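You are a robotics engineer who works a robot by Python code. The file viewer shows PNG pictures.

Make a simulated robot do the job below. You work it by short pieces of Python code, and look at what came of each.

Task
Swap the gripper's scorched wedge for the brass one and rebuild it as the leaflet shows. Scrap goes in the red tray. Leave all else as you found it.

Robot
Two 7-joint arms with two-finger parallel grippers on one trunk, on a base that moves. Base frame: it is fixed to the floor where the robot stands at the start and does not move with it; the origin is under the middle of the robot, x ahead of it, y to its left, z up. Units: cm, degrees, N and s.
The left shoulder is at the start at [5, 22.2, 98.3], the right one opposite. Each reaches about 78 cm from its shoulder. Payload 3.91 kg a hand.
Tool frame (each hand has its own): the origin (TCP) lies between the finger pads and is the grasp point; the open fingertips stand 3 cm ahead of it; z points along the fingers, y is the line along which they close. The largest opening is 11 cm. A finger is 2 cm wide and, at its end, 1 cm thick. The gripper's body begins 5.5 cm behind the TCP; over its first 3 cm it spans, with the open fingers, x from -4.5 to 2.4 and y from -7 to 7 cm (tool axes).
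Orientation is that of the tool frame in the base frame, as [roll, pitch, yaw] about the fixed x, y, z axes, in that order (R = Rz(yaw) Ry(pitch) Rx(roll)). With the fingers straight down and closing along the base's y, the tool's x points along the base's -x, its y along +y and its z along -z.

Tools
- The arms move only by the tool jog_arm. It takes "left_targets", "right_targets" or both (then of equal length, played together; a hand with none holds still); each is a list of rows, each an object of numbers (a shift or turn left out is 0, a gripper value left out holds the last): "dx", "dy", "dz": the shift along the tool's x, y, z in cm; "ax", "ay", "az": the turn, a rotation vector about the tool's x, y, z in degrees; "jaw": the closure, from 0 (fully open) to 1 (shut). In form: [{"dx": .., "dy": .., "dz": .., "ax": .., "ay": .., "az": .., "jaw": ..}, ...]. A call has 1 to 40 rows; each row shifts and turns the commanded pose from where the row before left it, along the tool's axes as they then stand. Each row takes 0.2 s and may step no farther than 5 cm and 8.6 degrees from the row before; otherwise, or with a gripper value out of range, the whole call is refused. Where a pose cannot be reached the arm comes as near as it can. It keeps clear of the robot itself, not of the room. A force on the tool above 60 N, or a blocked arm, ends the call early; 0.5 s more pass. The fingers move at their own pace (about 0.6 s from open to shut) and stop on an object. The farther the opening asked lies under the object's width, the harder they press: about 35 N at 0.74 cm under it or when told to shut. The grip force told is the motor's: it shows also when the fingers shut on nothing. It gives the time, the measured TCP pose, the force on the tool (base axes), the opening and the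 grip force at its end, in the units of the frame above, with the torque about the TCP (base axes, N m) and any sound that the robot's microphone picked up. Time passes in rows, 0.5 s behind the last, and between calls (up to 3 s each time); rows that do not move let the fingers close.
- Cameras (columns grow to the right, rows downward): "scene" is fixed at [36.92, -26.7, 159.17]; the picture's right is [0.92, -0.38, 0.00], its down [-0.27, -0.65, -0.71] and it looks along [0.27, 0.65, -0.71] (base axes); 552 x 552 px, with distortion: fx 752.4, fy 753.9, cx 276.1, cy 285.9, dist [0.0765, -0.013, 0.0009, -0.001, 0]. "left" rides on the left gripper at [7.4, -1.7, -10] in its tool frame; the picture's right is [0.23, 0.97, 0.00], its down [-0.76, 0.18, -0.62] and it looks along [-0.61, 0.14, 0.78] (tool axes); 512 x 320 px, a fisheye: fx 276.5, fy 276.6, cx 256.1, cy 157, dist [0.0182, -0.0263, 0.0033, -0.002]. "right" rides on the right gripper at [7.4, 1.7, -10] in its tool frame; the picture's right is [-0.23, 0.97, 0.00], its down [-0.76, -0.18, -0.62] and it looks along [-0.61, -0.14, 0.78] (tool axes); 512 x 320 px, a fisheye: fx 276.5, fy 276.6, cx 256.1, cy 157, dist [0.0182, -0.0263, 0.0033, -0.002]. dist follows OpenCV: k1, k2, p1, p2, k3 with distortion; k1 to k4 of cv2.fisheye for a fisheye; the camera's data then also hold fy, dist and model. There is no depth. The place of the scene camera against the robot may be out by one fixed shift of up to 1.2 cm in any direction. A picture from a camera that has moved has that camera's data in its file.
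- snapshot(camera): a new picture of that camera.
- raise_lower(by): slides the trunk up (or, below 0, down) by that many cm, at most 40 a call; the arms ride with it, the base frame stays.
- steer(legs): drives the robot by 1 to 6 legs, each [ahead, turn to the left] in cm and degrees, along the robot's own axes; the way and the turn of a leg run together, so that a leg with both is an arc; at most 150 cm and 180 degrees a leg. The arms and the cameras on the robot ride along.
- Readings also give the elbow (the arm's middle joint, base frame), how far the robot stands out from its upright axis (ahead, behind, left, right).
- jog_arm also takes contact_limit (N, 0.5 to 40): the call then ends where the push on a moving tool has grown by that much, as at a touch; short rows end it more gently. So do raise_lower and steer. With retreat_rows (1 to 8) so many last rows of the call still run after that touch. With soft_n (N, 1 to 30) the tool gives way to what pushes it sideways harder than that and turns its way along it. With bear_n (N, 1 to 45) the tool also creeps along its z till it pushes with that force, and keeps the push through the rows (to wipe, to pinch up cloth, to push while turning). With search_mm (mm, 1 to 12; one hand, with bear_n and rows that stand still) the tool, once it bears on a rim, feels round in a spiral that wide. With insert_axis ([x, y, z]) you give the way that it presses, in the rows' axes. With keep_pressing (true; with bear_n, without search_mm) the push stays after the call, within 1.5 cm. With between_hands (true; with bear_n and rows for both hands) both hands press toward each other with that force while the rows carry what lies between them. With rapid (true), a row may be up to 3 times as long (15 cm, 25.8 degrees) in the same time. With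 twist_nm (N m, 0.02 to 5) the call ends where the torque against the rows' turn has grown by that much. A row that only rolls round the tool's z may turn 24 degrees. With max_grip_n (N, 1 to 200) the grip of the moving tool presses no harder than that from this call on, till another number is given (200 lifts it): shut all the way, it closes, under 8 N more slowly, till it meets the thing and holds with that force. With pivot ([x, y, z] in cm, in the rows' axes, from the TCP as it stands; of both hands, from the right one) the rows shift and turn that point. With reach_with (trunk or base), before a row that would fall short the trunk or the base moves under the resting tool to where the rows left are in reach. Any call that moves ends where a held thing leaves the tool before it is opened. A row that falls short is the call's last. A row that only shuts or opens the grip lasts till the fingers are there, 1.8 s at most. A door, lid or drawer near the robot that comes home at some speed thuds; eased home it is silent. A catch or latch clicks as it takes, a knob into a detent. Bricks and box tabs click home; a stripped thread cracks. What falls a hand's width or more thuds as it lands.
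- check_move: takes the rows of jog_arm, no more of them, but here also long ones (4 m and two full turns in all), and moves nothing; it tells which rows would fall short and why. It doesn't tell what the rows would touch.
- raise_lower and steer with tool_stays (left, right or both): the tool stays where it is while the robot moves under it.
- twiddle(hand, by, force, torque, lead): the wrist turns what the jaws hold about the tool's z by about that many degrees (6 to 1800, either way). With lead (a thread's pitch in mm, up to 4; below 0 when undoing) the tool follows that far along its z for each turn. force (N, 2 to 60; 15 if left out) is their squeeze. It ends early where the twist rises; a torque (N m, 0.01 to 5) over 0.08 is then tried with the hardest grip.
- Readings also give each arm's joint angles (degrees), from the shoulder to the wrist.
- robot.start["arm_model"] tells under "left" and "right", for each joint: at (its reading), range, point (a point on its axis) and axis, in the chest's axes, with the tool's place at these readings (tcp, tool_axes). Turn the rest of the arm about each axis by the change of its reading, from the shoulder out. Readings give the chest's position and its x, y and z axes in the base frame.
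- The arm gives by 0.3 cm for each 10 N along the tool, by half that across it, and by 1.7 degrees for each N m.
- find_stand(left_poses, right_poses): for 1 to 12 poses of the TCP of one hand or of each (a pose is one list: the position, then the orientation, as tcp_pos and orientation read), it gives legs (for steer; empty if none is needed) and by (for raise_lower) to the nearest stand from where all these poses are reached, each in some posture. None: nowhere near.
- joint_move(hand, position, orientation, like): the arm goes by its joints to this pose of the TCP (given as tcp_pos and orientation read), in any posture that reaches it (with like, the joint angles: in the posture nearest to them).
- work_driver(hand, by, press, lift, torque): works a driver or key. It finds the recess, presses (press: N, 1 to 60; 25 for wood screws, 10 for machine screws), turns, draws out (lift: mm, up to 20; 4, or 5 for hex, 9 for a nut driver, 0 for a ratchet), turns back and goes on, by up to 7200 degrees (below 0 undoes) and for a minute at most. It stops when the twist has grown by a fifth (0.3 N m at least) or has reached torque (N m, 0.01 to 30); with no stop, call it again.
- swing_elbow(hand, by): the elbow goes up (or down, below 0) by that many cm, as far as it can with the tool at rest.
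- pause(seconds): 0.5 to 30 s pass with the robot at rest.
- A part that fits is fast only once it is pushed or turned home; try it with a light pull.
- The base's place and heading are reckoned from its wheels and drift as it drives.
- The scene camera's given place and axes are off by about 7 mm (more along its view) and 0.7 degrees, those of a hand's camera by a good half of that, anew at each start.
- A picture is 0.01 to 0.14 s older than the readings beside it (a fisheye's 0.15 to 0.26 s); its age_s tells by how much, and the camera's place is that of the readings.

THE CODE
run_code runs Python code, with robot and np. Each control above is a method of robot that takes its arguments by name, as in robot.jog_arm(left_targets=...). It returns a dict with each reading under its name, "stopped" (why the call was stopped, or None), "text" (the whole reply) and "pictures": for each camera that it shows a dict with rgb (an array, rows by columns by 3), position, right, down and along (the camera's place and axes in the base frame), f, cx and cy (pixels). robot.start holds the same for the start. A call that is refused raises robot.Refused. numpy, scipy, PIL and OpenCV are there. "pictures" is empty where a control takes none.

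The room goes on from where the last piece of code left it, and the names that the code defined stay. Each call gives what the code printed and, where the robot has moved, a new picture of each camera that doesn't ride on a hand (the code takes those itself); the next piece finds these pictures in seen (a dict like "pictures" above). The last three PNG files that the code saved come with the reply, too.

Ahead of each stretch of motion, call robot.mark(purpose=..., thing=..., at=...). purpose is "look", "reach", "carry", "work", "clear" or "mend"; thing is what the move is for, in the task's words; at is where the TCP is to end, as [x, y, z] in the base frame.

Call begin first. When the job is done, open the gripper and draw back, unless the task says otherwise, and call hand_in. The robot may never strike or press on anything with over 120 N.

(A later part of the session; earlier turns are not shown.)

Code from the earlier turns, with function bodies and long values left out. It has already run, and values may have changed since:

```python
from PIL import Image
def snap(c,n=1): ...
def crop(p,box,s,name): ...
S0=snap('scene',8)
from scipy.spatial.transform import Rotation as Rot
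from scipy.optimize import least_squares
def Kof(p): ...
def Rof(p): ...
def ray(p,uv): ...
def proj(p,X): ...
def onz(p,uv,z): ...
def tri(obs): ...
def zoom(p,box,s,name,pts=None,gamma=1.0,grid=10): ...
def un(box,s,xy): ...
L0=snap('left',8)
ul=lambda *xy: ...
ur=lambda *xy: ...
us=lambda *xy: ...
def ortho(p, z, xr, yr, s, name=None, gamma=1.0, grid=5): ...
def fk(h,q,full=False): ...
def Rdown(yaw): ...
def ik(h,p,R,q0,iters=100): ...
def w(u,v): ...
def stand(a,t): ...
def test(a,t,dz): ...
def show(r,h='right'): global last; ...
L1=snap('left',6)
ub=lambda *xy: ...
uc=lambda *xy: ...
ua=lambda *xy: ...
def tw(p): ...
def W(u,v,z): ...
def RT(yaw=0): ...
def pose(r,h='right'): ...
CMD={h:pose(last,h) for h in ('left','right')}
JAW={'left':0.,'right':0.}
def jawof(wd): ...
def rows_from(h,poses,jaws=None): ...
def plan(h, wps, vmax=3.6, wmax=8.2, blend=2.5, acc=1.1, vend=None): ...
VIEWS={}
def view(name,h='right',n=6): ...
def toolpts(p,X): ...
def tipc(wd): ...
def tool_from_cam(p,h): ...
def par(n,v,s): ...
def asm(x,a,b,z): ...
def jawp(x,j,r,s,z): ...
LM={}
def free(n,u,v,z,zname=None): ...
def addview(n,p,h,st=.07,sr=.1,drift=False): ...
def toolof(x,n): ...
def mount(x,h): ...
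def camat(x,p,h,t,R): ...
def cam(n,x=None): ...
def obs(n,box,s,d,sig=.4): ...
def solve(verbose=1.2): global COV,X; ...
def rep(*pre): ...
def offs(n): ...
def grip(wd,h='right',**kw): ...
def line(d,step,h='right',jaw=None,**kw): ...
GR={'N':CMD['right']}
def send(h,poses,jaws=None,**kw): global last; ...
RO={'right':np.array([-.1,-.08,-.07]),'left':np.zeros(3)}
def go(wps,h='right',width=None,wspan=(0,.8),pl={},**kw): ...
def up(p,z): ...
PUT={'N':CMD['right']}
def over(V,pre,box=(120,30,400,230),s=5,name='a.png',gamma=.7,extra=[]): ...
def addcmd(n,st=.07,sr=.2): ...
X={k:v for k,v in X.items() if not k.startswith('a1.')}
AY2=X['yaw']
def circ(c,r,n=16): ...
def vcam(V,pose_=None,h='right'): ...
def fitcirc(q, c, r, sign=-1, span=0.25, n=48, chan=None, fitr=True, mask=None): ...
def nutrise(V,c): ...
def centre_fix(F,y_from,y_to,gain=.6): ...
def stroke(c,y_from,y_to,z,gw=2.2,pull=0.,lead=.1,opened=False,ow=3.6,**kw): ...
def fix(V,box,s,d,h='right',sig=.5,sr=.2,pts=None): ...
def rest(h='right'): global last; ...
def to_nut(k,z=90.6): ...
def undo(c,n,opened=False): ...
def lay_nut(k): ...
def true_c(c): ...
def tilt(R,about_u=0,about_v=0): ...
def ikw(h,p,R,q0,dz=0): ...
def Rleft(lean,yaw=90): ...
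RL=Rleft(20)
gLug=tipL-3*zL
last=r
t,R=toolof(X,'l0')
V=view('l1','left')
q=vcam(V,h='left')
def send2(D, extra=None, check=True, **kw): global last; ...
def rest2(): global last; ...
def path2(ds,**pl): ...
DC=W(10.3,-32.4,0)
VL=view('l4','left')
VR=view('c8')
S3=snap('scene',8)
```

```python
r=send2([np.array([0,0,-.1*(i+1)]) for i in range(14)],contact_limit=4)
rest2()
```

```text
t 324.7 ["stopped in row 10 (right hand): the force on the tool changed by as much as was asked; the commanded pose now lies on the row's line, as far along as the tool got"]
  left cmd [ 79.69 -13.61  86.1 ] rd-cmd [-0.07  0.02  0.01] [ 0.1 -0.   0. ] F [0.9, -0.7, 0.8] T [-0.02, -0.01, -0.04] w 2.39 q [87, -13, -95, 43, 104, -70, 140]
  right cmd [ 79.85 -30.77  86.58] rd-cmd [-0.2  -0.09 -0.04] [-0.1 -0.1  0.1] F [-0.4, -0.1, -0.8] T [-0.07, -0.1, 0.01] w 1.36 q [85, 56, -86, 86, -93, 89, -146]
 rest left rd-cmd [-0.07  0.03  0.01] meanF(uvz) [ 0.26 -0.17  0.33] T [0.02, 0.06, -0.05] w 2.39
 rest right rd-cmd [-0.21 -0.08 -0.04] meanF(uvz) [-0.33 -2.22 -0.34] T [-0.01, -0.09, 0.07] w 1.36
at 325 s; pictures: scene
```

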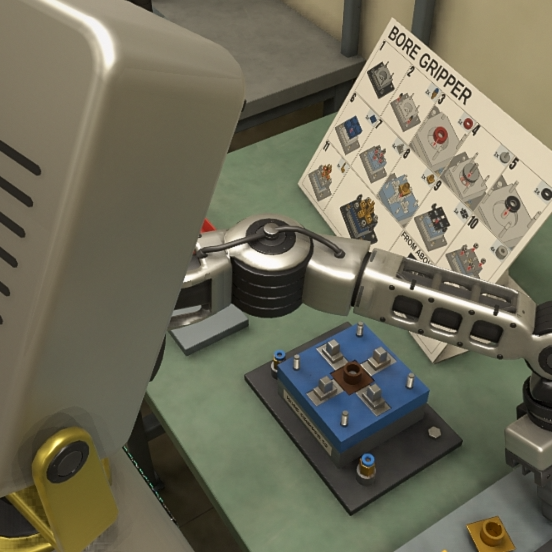

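```python
PUT['coverL']=CMD['left']; PUT['coverR']=CMD['right']
def both(PL,PR_,JL=None,JR=None,**kw):
    global last
    n=max(len(PL),len(PR_)); a={}; P={'left':list(PL),'right':list(PR_)}; J={'left':JL,'right':JR}
    for h in P:
        P[h]+= [P[h][-1] if P[h] else CMD[h]]*(n-len(P[h]))
        if J[h] is not None: J[h]=list(J[h])+[None]*(n-len(J[h]))
        a[h+'_targets']=rows_from(h,P[h],J[h])
    c=robot.check_move(**a)
    if 'every row is in reach' not in c['text']: raise RuntimeError(c['text'])
    r=robot.jog_arm(**a,**kw); last=r
    known=('t:','left_','right_','trunk travel','robot x','stands out','chest ','right joints allow','left joints allow')
    print('t',r['t'],[l for l in r['text'].split('\n') if not l.startswith(known)])
    if r['stopped']: raise RuntimeError(r['text'])
    for h in P:
        CMD[h]=P[h][-1]; js=[j for j in (J[h] or []) if j is not None]
        if js: JAW[h]=js[-1]
        p,R=pose(r,h); print(' ',h,'cmd',tw(CMD[h][0]),'rd-cmd',(tw(p)-tw(CMD[h][0])).round(2),Rot.from_matrix(R@CMD[h][1].T).as_rotvec(degrees=True).round(1),'F',r[h+'_contact_force'],'w',r[h+'_grip_width'],'q',np.round(r[h+'_joint angles']).astype(int).tolist())
    return r
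robot.mark(purpose='clear',thing='cover of the gripper',at=up(CMD['right'][0],94).round(1).tolist())
both([CMD['left']],[CMD['right']],[jawof(3.4)],[jawof(2.8)])
rest2(); view('l5','left'); view('c9')
CEN=asm(X,0,0,0); RW=RT(AY2+45)
robot.mark(purpose='reach',thing='scorched wedge',at=up(CEN,90.05).round(1).tolist())
PLs,_=plan('left',[(CMD['left'][0]+W(0,1.5,9),RL),(up(CEN,98.5),RW),(up(CEN,94),RW)])
PRs,_=plan('right',[(up(CMD['right'][0],94),CMD['right'][1])])
both(PLs,PRs)
rest('left'); V=view('w0','left'); q=vcam(V,h='left')
zoom(V,(120,0,400,220),4,'a.png',gamma=.7,pts=proj(q,[LM[k](X) for k in LM if k.startswith(('nut','fit','hex','plate'))]+circ(up(CEN,88.26),1.05)))
```

```text
t 325.7 []
  left cmd [ 79.69 -13.61  86.1 ] rd-cmd [-0.08  0.03  0.01] [ 0.2 -0.   0. ] F [0.2, 0.9, 0.4] w 3.36 q [87, -13, -95, 43, 104, -70, 140]
  right cmd [ 79.85 -30.77  86.58] rd-cmd [-0.2   0.13  0.03] [0.1 0.4 0.1] F [0.1, -0.5, -1.0] w 2.77 q [84, 55, -86, 85, -93, 89, -147]
 rest left rd-cmd [-0.08  0.04  0.01] meanF(uvz) [-0.04 -0.1   0.12] T [-0.01, 0.01, 0.02] w 3.36
 rest right rd-cmd [-0.21  0.12  0.03] meanF(uvz) [-0.13 -0.29 -0.04] T [0.01, 0.0, -0.04] w 2.77
t 329.7 []
  left cmd [69.5   9.76 94.  ] rd-cmd [-0.22  0.   -0.06] [0.  0.4 0. ] F [-0.5, 0.1, 0.2] w 3.36 q [101, 29, -94, 102, 100, -89, 114]
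  right cmd [ 79.85 -30.77  94.  ] rd-cmd [0.04 0.07 0.1 ] [0.1 0.4 0.1] F [0.5, -1.6, 0.2] w 2.77 q [92, 54, -83, 84, -90, 99, -147]
rest: rd-cmd [-0.23  0.02 -0.06] [0.01 0.36 0.02] meanF [0.17, 0.04, -0.13] T [-0.01, 0.01, -0.01] w 3.36
at 330 s; pictures: scene, a.png
```

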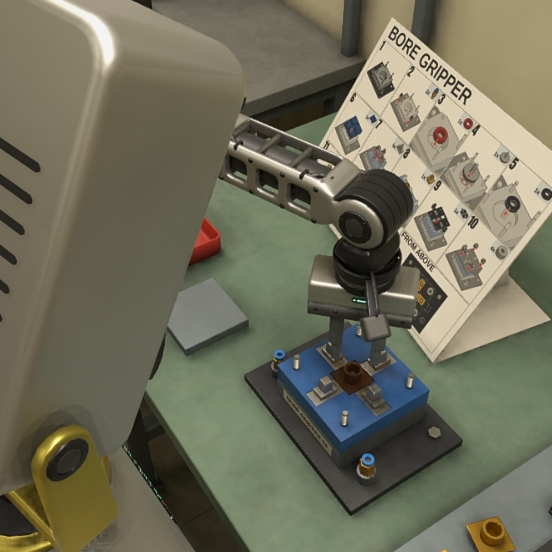

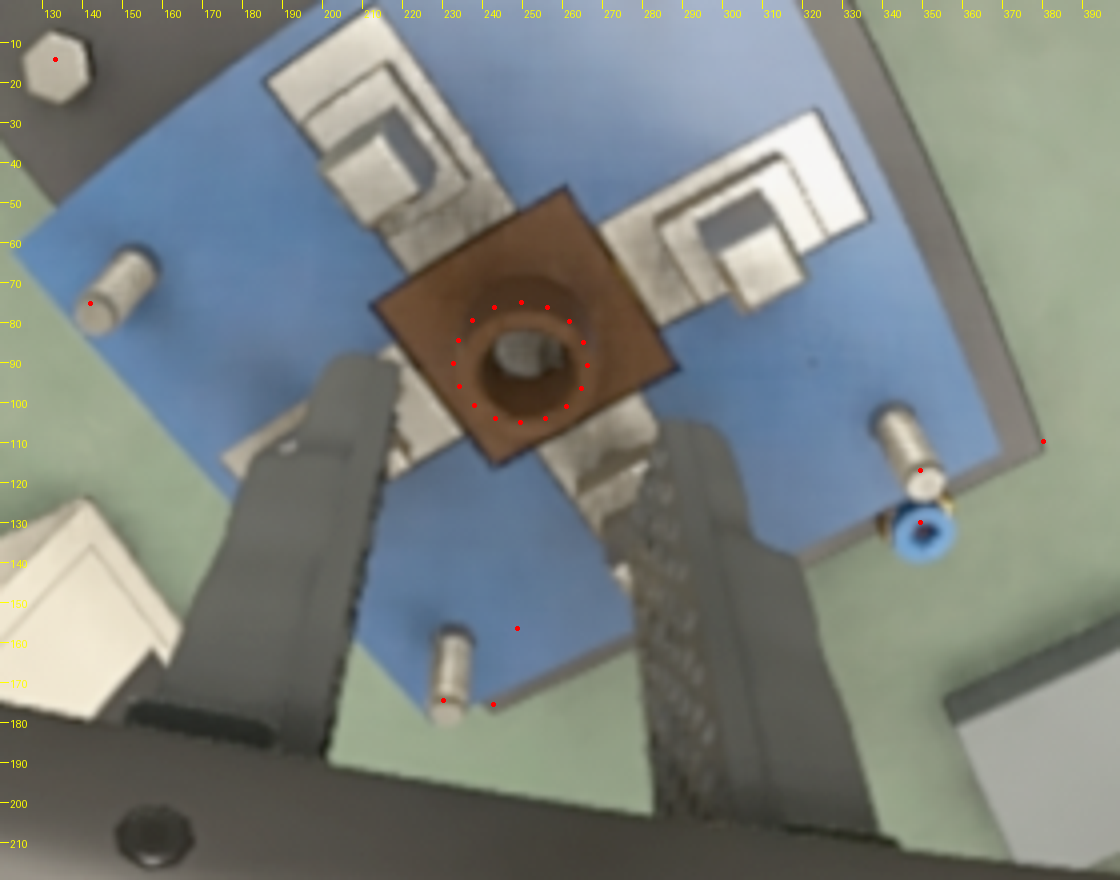

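```python
fx=fix(VIEWS['w0'],(120,0),4,{'hexR':(57,67),'nutFR':(95,315),'nutNL':(926,482),'fitL':(923,532),'nutFL':(447,708),'plateNL':(1046,452),'plateFL':(490,713)},h='left')
q=vcam(VIEWS['w0'],fx,'left'); qs=dict(cam('S0')); qs['rgb']=S3['rgb']
u4=lambda *xy: un((120,0),4,xy); u6=lambda *xy: un((255,305),6,xy)
for k,a,b in (('NR',(567,186),(568,541)),('FR',(371,306),(716,452)),('NL',(679,369),(452,412)),('hub',(525,368),(588,381)),('blueFR',(12,250),(1046,513)),('blueNL',(1002,452),(134,364))):
    Xp,e=tri([(q,u4(*a)),(qs,u6(*b))]); print(k,tw(Xp),e)
CMD['left']=(fx[0],CMD['left'][1])
go([(up(CEN,90.15),RW)],h='left',pl=dict(vmax=1.5,acc=.7))
rest('left'); V=view('w1','left'); zoom(V,(150,30,370,220),4,'a.png',gamma=.7)
```

```text
fix: actual-cmd [ 0.03 -0.17 -0.11] rot [-0.06  0.29  0.16] res [0.1, -0.1, -0.1, -0.2, -0.2, -0.0, 0.0, -0.1, 0.0, 0.9, -0.5, -0.3, 1.0, -0.1]
NR [67.6   7.8  86.67] [array([-0.8, -0.3]), array([-0.4, -0.1])]
FR [71.42  7.9  86.68] [array([ 0.2, -0. ]), array([ 0.1, -0. ])]
NL [67.6  11.65 86.59] [array([-0.3, -0.3]), array([-0.2, -0.2])]
hub [69.35  9.54 88.58] [array([0.6, 0.3]), array([0.3, 0.1])]
blueFR [76.11  3.34 86.49] [array([ 0.5, -0.4]), array([ 0.3, -0.3])]
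blueNL [62.91 16.19 86.58] [array([-0.3, -0.8]), array([-0.2, -0.5])]
t 331.4 cmd [69.5   9.76 90.15] rd-cmd [-0.24  0.11  0.01] [0.  0.4 0. ] F [0.4, 0.4, 0.4] T [0.0, 0.01, 0.01] w 3.36 g 0.1 q [97, 30, -96, 103, 96, -86, 114] 
rest: rd-cmd [-0.26  0.09  0.05] [0.01 0.36 0.02] meanF [-0.23, -0.21, -0.24] T [-0.01, 0.01, 0.01] w 3.36
at 332 s; pictures: scene, a.png
```

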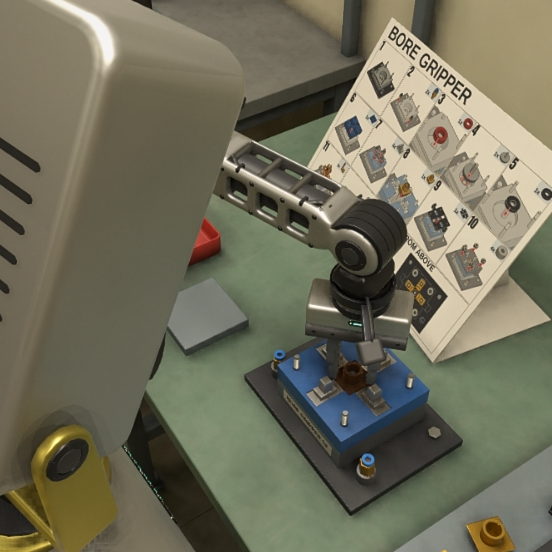

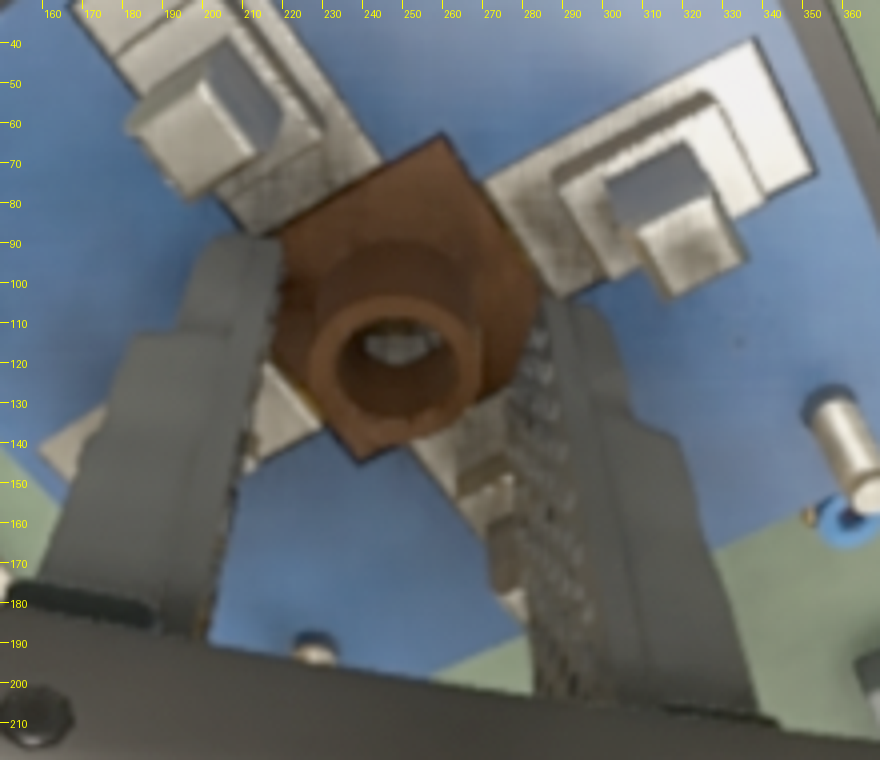

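```python
robot.mark(purpose='work',thing='scorched wedge',at=up(CEN,93.5).round(1).tolist())
grip(1.35,'left')
r=line([0,0,3.2],.32,h='left',contact_limit=20)
rest('left'); V=view('w2','left'); zoom(V,(150,0,370,200),4,'a.png',gamma=.7)
a=zoom(L1,(270,0,410,90),5,'b.png'); b=zoom(S0,(100,175,240,290),5,'b.png'); c=zoom(L0,(315,85,455,180),5,'b.png'); Image.fromarray(np.vstack([a,b,c])).save('b.png')
```

```text
t 332.5 cmd [69.5   9.76 90.15] rd-cmd [-0.21  0.35  0.17] [0.  0.4 0. ] F [0.4, -1.7, -0.1] T [0.0, -0.02, 0.02] w 2.16 g 26.9 q [97, 30, -96, 103, 96, -86, 114] 
t 334.9 cmd [69.5   9.76 93.35] rd-cmd [-0.19  0.23  0.03] [0.  0.4 0. ] F [-0.4, -0.1, -1.4] T [-0.02, 0.04, 0.0] w 2.15 g 34.7 q [102, 30, -95, 102, 100, -89, 114] 
rest: rd-cmd [-0.18  0.24  0.02] [0.01 0.36 0.02] meanF [0.25, 0.12, -1.08] T [0.04, 0.02, 0.0] w 2.15
at 335 s; pictures: scene, a.png, b.png
```

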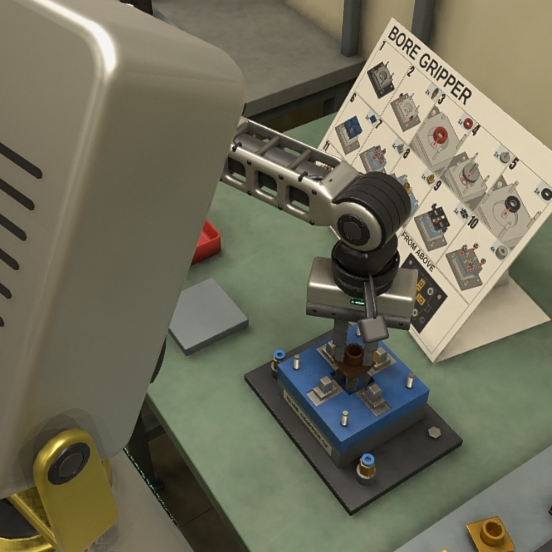

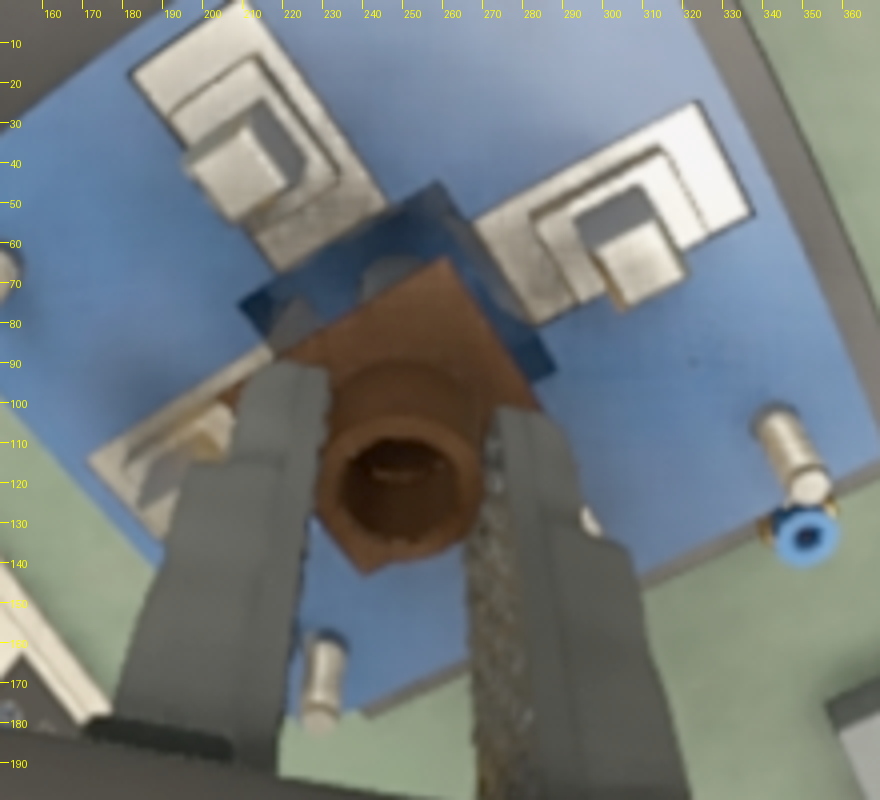

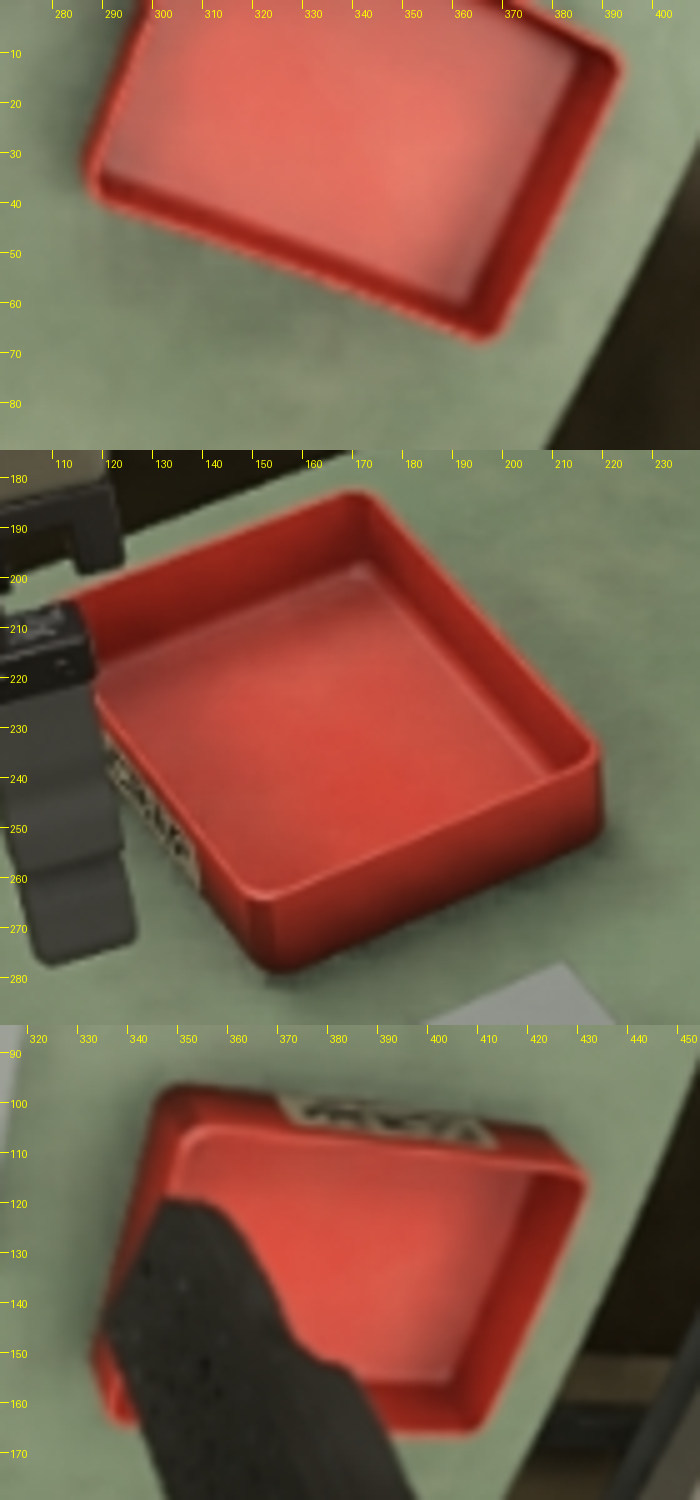

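```python
t1=lambda x,y: un((270,0),5,(x,y)); t2=lambda x,y: un((100,175),5,(x,y-450)); t3=lambda x,y: un((315,85),5,(x,y-1025))
for k,o in {'rimFL':[('L1',t1(490,338)),('S0',t2(360,492)),('L0',t3(475,1432))],'rimFR':[('L1',t1(95,195)),('S0',t2(597,750)),('L0',t3(120,1420))],'rimNL':[('L1',t1(620,62)),('L0',t3(585,1180))],'rimNR':[('S0',t2(262,898)),('L0',t3(195,1130))],'floorFL':[('L1',t1(462,303)),('S0',t2(361,566)),('L0',t3(450,1380))]}.items():
    Xp,e=tri([(cam(n),uv) for n,uv in o]); print(k,tw(Xp),e)
print(tw(onz(cam('S0'),t2(282,975),80.0)[0]))
```

```text
rimFL [70.29 59.25 83.19] [array([ 0.2, -0.1]), array([ 0.2, -0.2]), array([-0.1, -0.2])]
rimFR [70.52 44.25 83.12] [array([0.7, 0. ]), array([-0. , -0.1]), array([-0.7,  0. ])]
rimNL [59.13 59.27 83.04] [array([0.2, 0. ]), array([-0.2,  0. ])]
rimNR [59.25 44.23 82.76] [array([-0.2,  0.3]), array([0. , 0.3])]
floorFL [69.96 59.1  80.41] [array([ 0.7, -0.2]), array([ 0.4, -0.4]), array([-0.6, -0.2])]
[59.33 43.75 80.  ]
at 335 s; pictures: none, as the robot has not moved
```

```python
TR=W(64.8,51.0,86.5)
robot.mark(purpose='carry',thing='scorched wedge',at=up(TR,85.7).round(1).tolist())
PLs,_=plan('left',[(up(CEN,97),RW),(up(TR,95),RT(AY2+45)),(TR,RT(AY2+45))],blend=3)
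WY=X['wyaw']; BW=W(X['wu'],X['wv'],87.35)
PRs,f=plan('right',[(up(BW,95),RT(WY-45)),(up(BW,91.5),RT(WY-45))])
PRs=[CMD['right']]*4+PRs
both(PLs,PRs,None,[None]*4+[jawof(2.8+.6*x) for x in f])
r=line([0,0,-1.6],.16,h='left',contact_limit=2.5)
rest2(); V=view('w3','left'); zoom(V,(0,0,512,230),2,'a.png',gamma=.8)
V=view('b0'); over(V,('w',),box=(150,0,370,180),s=5,name='b.png',extra=circ(LM['wtop'](X),1.08))
S4=snap('scene',8); crop(S4,(255,305,455,465),6,'s.png')
```

```text
t 339.5 []
  left cmd [64.8 51.  86.5] rd-cmd [-0.21  0.19  0.08] [0.  0.4 0. ] F [0.2, 0.6, -2.0] w 2.15 q [92, 81, -97, 88, 90, -86, 48]
  right cmd [ 70.61 -13.06  91.5 ] rd-cmd [ 0.05 -0.03  0.06] [-0.   0.4 -0.4] F [0.2, 0.0, 0.4] w 3.37 q [90, 41, -85, 109, -88, 95, -47]
t 341.9 cmd [64.8  51.   85.32] rd-cmd [-0.31  0.14  0.03] [0.  0.4 0. ] F [0.6, -1.3, -1.0] T [0.01, 0.02, -0.01] w 2.15 g 34.5 q [91, 81, -97, 88, 90, -84, 48] stopped in row 9 (left hand): the force on the tool changed by as much as was asked; the commanded pose now lies on the row's line, as far along as the tool got
 rest left rd-cmd [-0.31  0.14  0.03] meanF(uvz) [-0.02 -0.19 -0.05] T [0.02, 0.02, 0.0] w 2.15
 rest right rd-cmd [ 0.05 -0.04  0.08] meanF(uvz) [-0.07  0.09  0.14] T [-0.05, -0.01, 0.02] w 3.37
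at 342 s; pictures: scene, a.png, b.png, s.png
```

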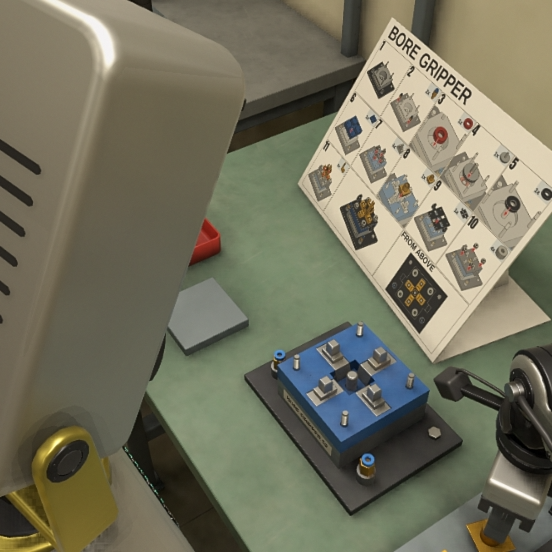

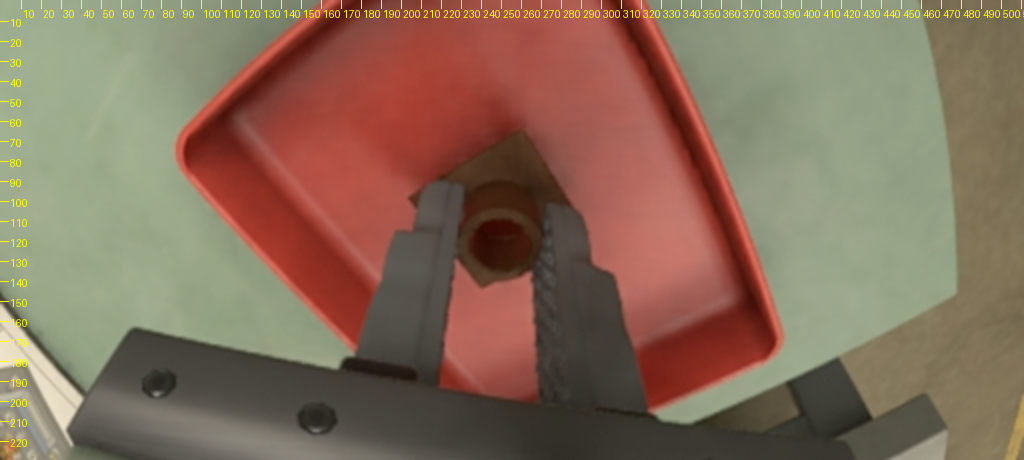

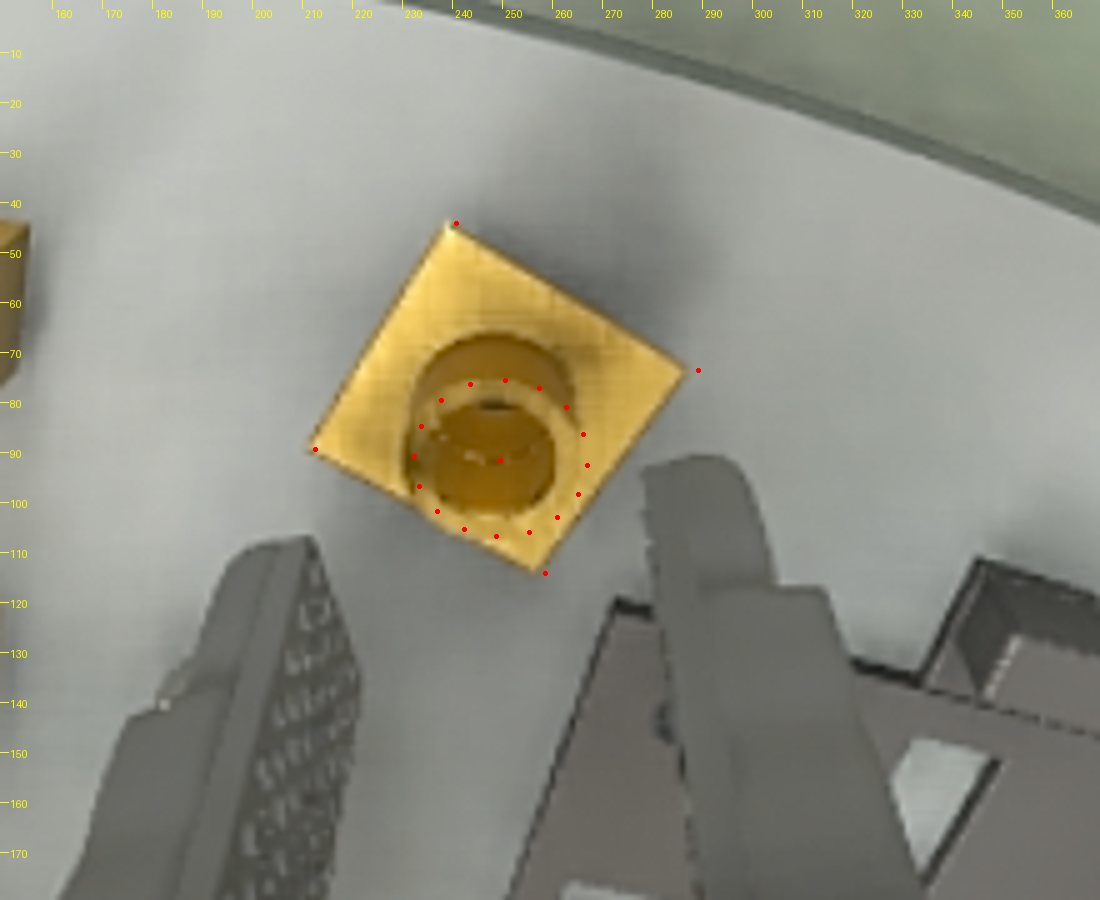

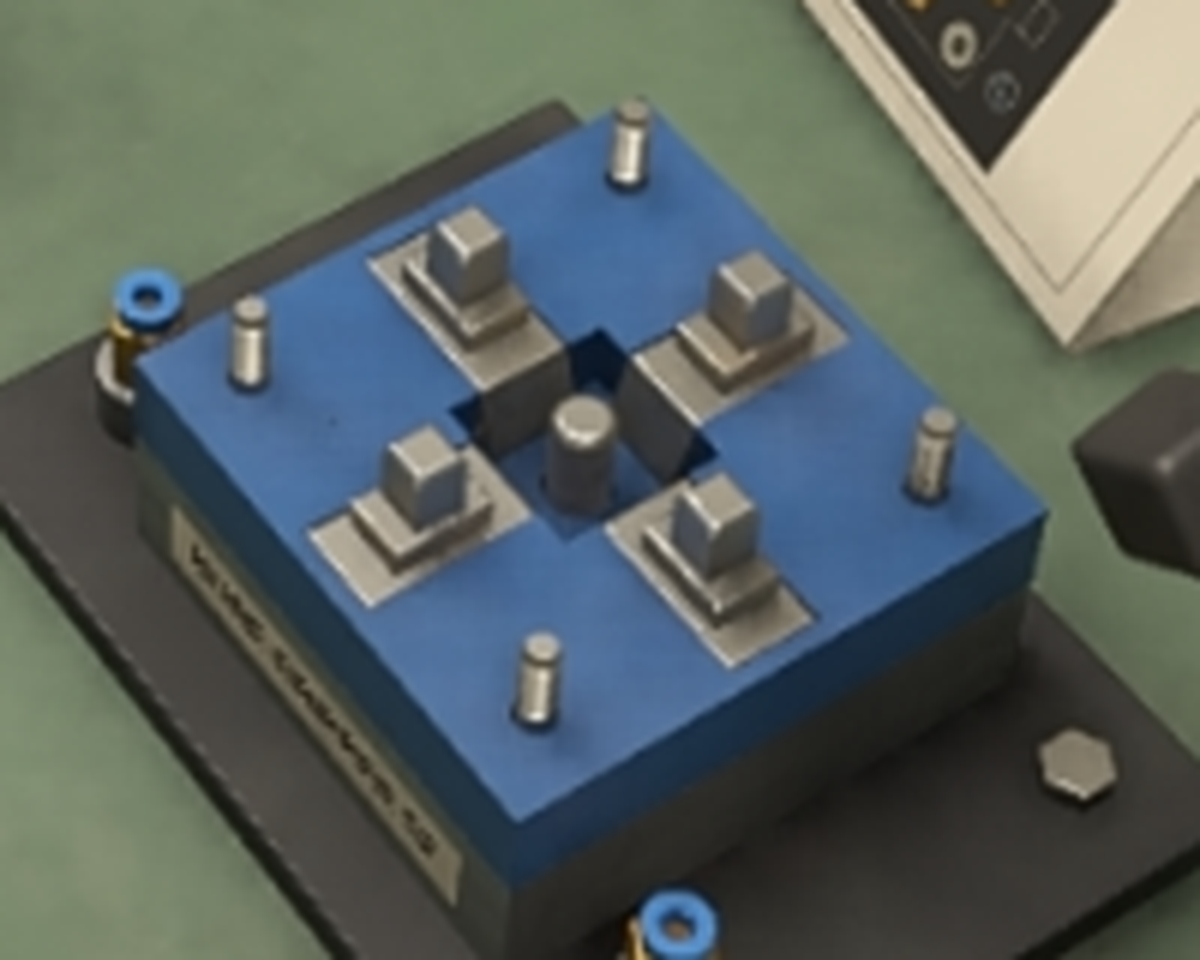

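```python
def square(q,uvs,z):
    P=np.array([tw(p) for p in onz(q,uvs,z)]) if False else onz(q,uvs,z)
    c=P.mean(0); d=P-c; a=np.degrees(np.arctan2(d[:,1],d[:,0]))-10-45
    yaw=np.degrees(np.angle(np.exp(4j*np.radians(a)).mean()))/4
    return c,yaw,np.linalg.norm(d,axis=1).mean()/2**.5
q=vcam(VIEWS['b0']); c,yw,hs=square(q,[un((150,0),5,xy) for xy in ((448,221),(688,372),(538,573),(307,451))],83.88); print(tw(c),yw,hs)
robot.mark(purpose='clear',thing='scorched wedge',at=up(TR,97).round(1).tolist())
grip(3.4,'left')
robot.mark(purpose='reach',thing='brass wedge',at=up(c,87.4).round(1).tolist())
PLs,_=plan('left',[(up(TR,99),CMD['left'][1])])
PRs,_=plan('right',[(up(c,87.4)-RT(yw-45)@[-.05,0,0],RT(yw-45))],vmax=1.2,acc=.6)
both(PLs,PRs)
rest2(); V=view('b1'); zoom(V,(150,30,370,200),5,'b.png',gamma=.8)
V=view('w4','left'); zoom(V,(0,0,512,230),2,'a.png',gamma=.8)
```

```text
[ 70.49 -13.09  83.88] -16.497087123655124 1.8800812520544607
t 342.9 cmd [64.8  51.   85.32] rd-cmd [-0.35  0.1   0.04] [-0.1 -0.   0. ] F [-0.2, 0.0, 0.2] T [0.01, 0.0, -0.01] w 3.43 g 0.1 q [91, 81, -97, 88, 90, -84, 48] 
t 345.0 []
  left cmd [64.8 51.  99. ] rd-cmd [-0.34  0.13  0.2 ] [-0.1 -0.   0. ] F [-0.1, 0.2, 0.8] w 3.43 q [102, 79, -85, 85, 91, -107, 48]
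  right cmd [ 70.47 -13.05  87.4 ] rd-cmd [-0.05 -0.05  0.17] [-0.   0.4 -0.3] F [0.4, 0.6, -0.2] w 3.37 q [86, 42, -88, 109, -93, 91, -47]
 rest left rd-cmd [-0.36  0.15  0.2 ] meanF(uvz) [-0.28 -0.41  0.16] T [-0.01, -0.03, 0.01] w 3.43
 rest right rd-cmd [-0.05 -0.06  0.19] meanF(uvz) [ 0.28  0.01 -0.45] T [0.0, -0.02, 0.01] w 3.37
at 345 s; pictures: scene, b.png, a.png
```

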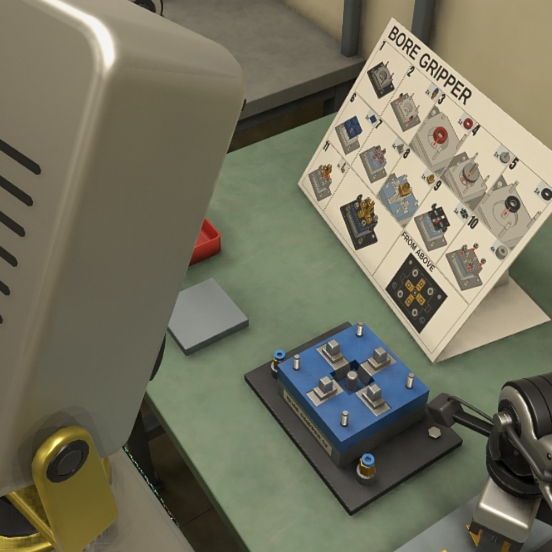

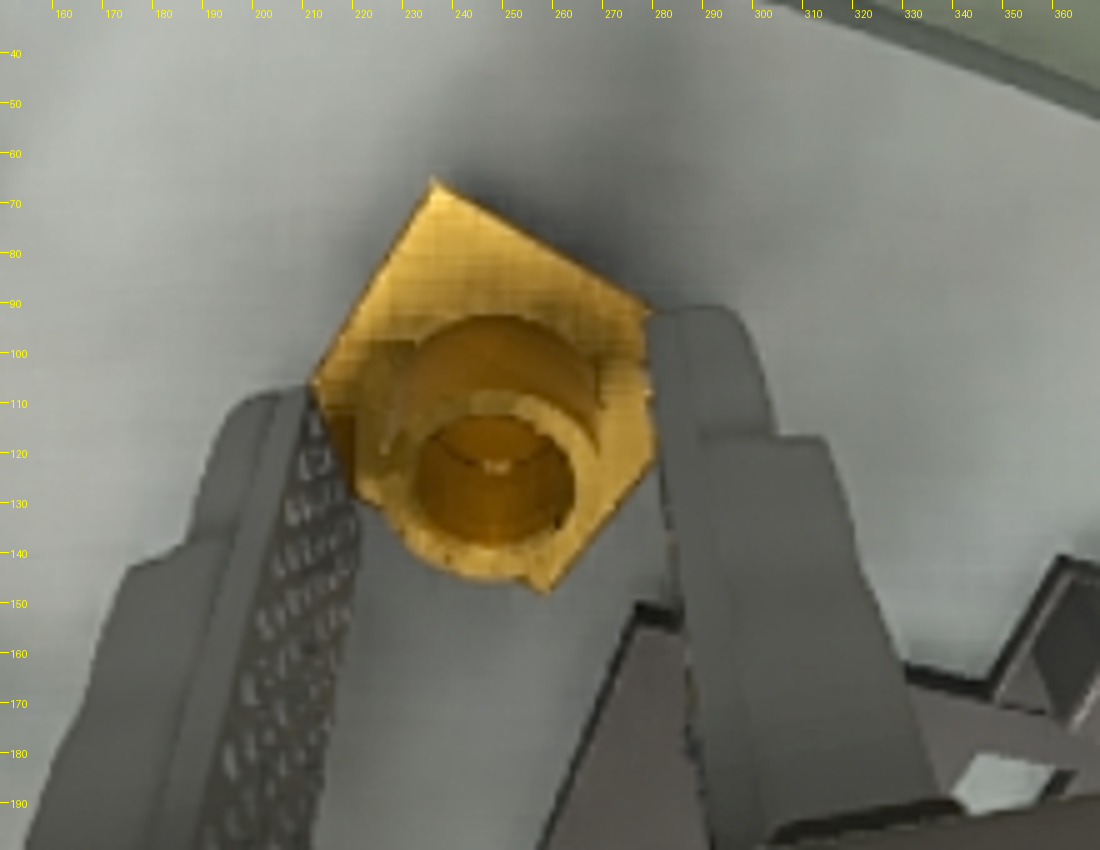

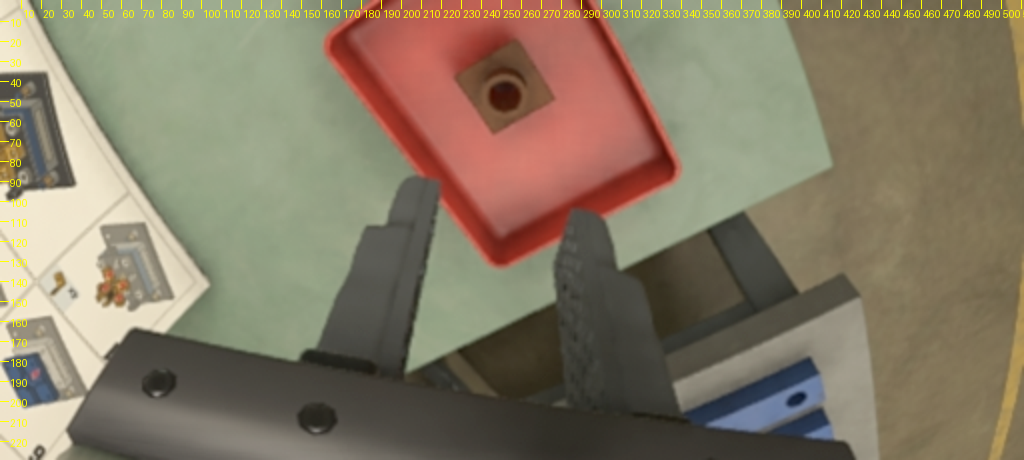

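```python
robot.mark(purpose='carry',thing='brass wedge',at=up(CEN,90.1).round(1).tolist())
grip(1.35); GR['brass']=CMD['right']
p=CMD['right'][0]
go([(up(p,96.5),CMD['right'][1]),(up(CEN,97),RT(AY2-45)),(up(CEN,94),RT(AY2-45))],pl=dict(blend=3))
rest(); V=view('b2'); over(V,('nut','fit','hex','plate'),box=(120,0,400,200),s=4,extra=[asm(X,a*1.93,b*1.93,86.62) for a in(1,-1) for b in (1,-1)])
crop(snap('scene',6),(255,285,455,465),5,'s.png')
```

```text
t 346.2 cmd [ 70.47 -13.05  87.4 ] rd-cmd [-0.05 -0.06  0.2 ] [-0.   0.4 -0.3] F [-0.6, 0.7, -0.7] T [-0.02, 0.03, -0.02] w 2.15 g 34.7 q [86, 42, -88, 109, -93, 91, -47] 
t 349.5 cmd [69.5   9.76 94.  ] rd-cmd [-0.03  0.    0.03] [-0.1  0.4 -0.4] F [1.0, -0.2, -2.1] T [0.0, 0.01, 0.03] w 2.14 g 34.8 q [94, -1, -86, 77, -86, 95, -52] 
rest: rd-cmd [-0.04  0.    0.07] [ 0.04  0.58 -0.27] meanF [-0.23, 0.19, -1.66] T [0.01, 0.0, -0.03] w 2.14
at 350 s; pictures: scene, a.png, s.png
```

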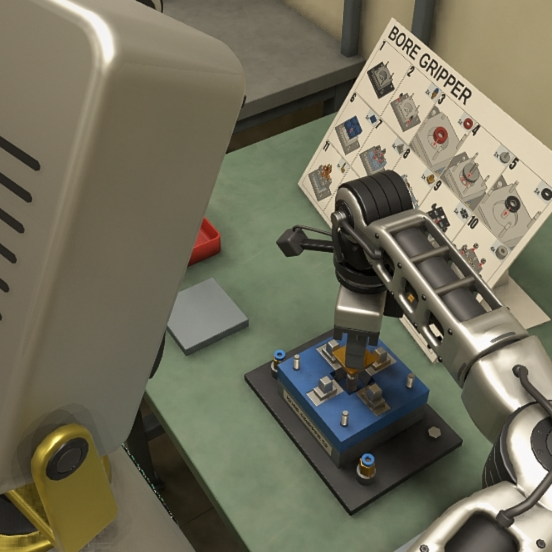

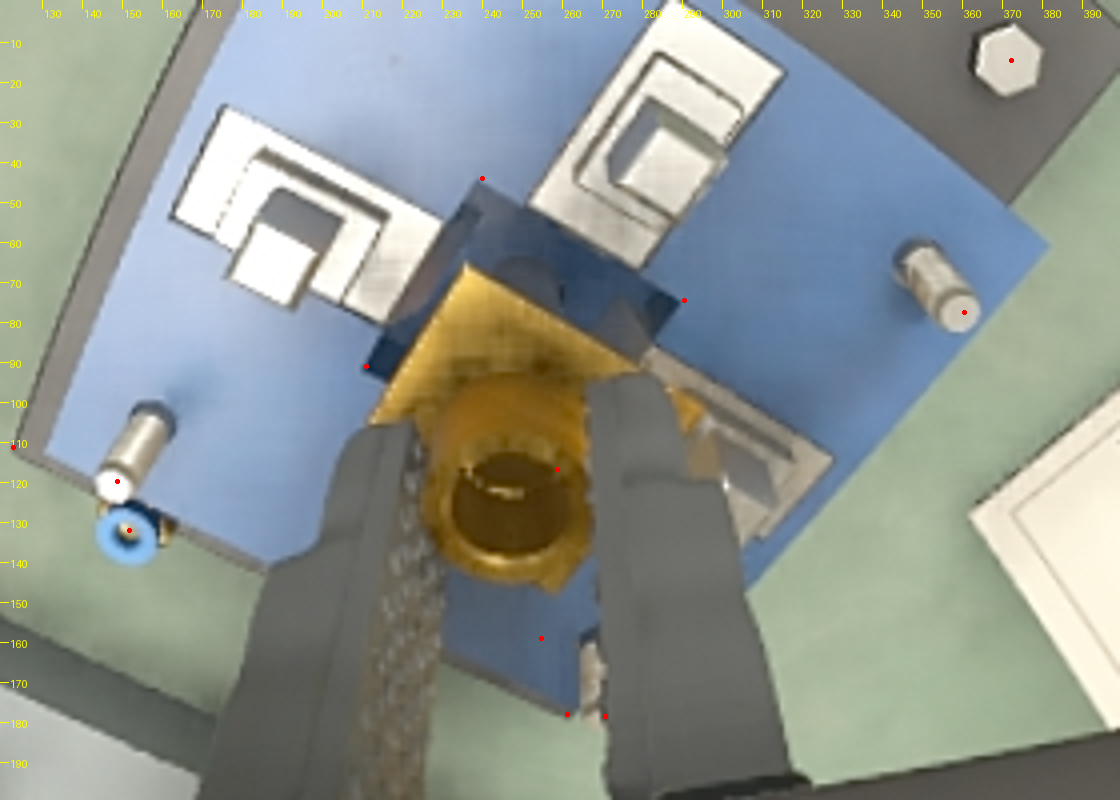

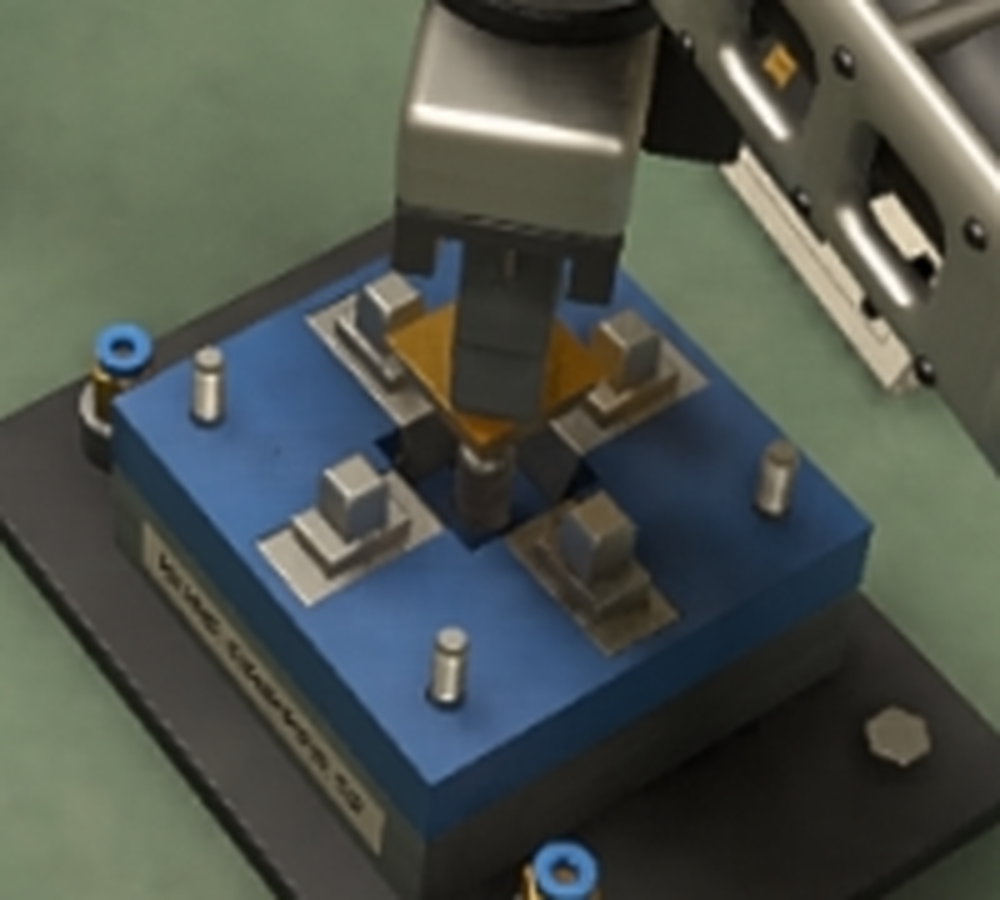

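```python
V=VIEWS['b2']
fx=fix(V,(120,0),4,{'hexL':(1008,61),'nutFL':(960,313),'nutNR':(114,486),'fitR':(127,533),'plateNR':(15,452)})
q=vcam(V,fx); u4=lambda *xy: un((120,0),4,xy)
def f(v):
    c=np.array(v[:3]); a=np.radians(v[3]); h=1.88
    C=lambda s,t: c+W(h*(s*np.cos(a)-t*np.sin(a)),h*(s*np.sin(a)+t*np.cos(a)),0)
    e=list((proj(q,[C(-1,1)])[0]-u4(467,263))/.4)+list((proj(q,[C(1,-1)])[0]-u4(555,595))/.7)
    for uv,A,B in ((u4(370,423),C(-1,1),C(-1,-1)),(u4(640,371),C(-1,1),C(1,1))):
        P=onz(q,uv,c[2])[0]; d=(B-A)/np.linalg.norm(B-A); e.append(np.cross(d,P-A)[2]/.02)
    e.append((c[2]-(fx[0][2]-3.55))/.12); return e
s=least_squares(f,np.r_[up(CEN,90.5),.5]); print(tw(s.x[:3]),s.x[3].round(2),np.round(s.fun,1),'vs',tw(CEN),AY2)
dW=CEN[:2]-s.x[:2]; print(tw(np.r_[dW,0]))
```

```text
fix: actual-cmd [ 0.11  0.08 -0.02] rot [ 0.07  0.44 -0.31] res [0.3, 0.0, -0.2, -0.0, -0.0, -0.3, 0.3, 0.3, -0.2, 0.0]
[69.59  9.79 90.38] -0.21 [ 0.4  1.8  0.   0.5  1.3 -1.4 -0.4] vs [69.5   9.76  0.  ] 0.4761949446911664
[-0.08 -0.02  0.  ]
at 350 s; pictures: none, as the robot has not moved
```

```python
p=CMD['right'][0]+np.r_[dW,0]; Rn=tilt(RT(AY2-45+.55),0,-.2)
send('right',[(up(p,93.6),Rn),(up(p,93.0),Rn)])
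r=line([0,0,-3.3],.22,contact_limit=6)
rest(); V=view('b3'); over(V,('nut','fit','hex','plate'),box=(120,0,400,200),s=4,extra=[asm(X,a*1.93,b*1.93,86.62) for a in(1,-1) for b in (1,-1)])
crop(snap('scene',6),(255,285,455,465),5,'s.png')
```

```text
t 351.1 cmd [69.42  9.74 93.  ] rd-cmd [-0.03 -0.05 -0.04] [-0.   0.2 -0.3] F [-0.1, 0.6, -0.3] T [0.02, 0.03, 0.0] w 2.14 g 35.1 q [93, -1, -86, 78, -88, 94, -52] 
t 354.9 cmd [69.42  9.74 90.22] rd-cmd [-0.03  0.08 -0.06] [ 0.   0.3 -0.3] F [-0.2, 0.0, 0.5] T [-0.03, 0.01, 0.03] w 2.14 g 34.8 q [90, -1, -88, 79, -90, 91, -52] stopped in row 15 (right hand): the force on the tool changed by as much as was asked; the commanded pose now lies on the row's line, as far along as the tool got
rest: rd-cmd [-0.03  0.08 -0.06] [ 0.02  0.28 -0.33] meanF [0.29, 0.29, -0.13] T [0.01, 0.02, 0.0] w 2.14
at 355 s; pictures: scene, a.png, s.png
```

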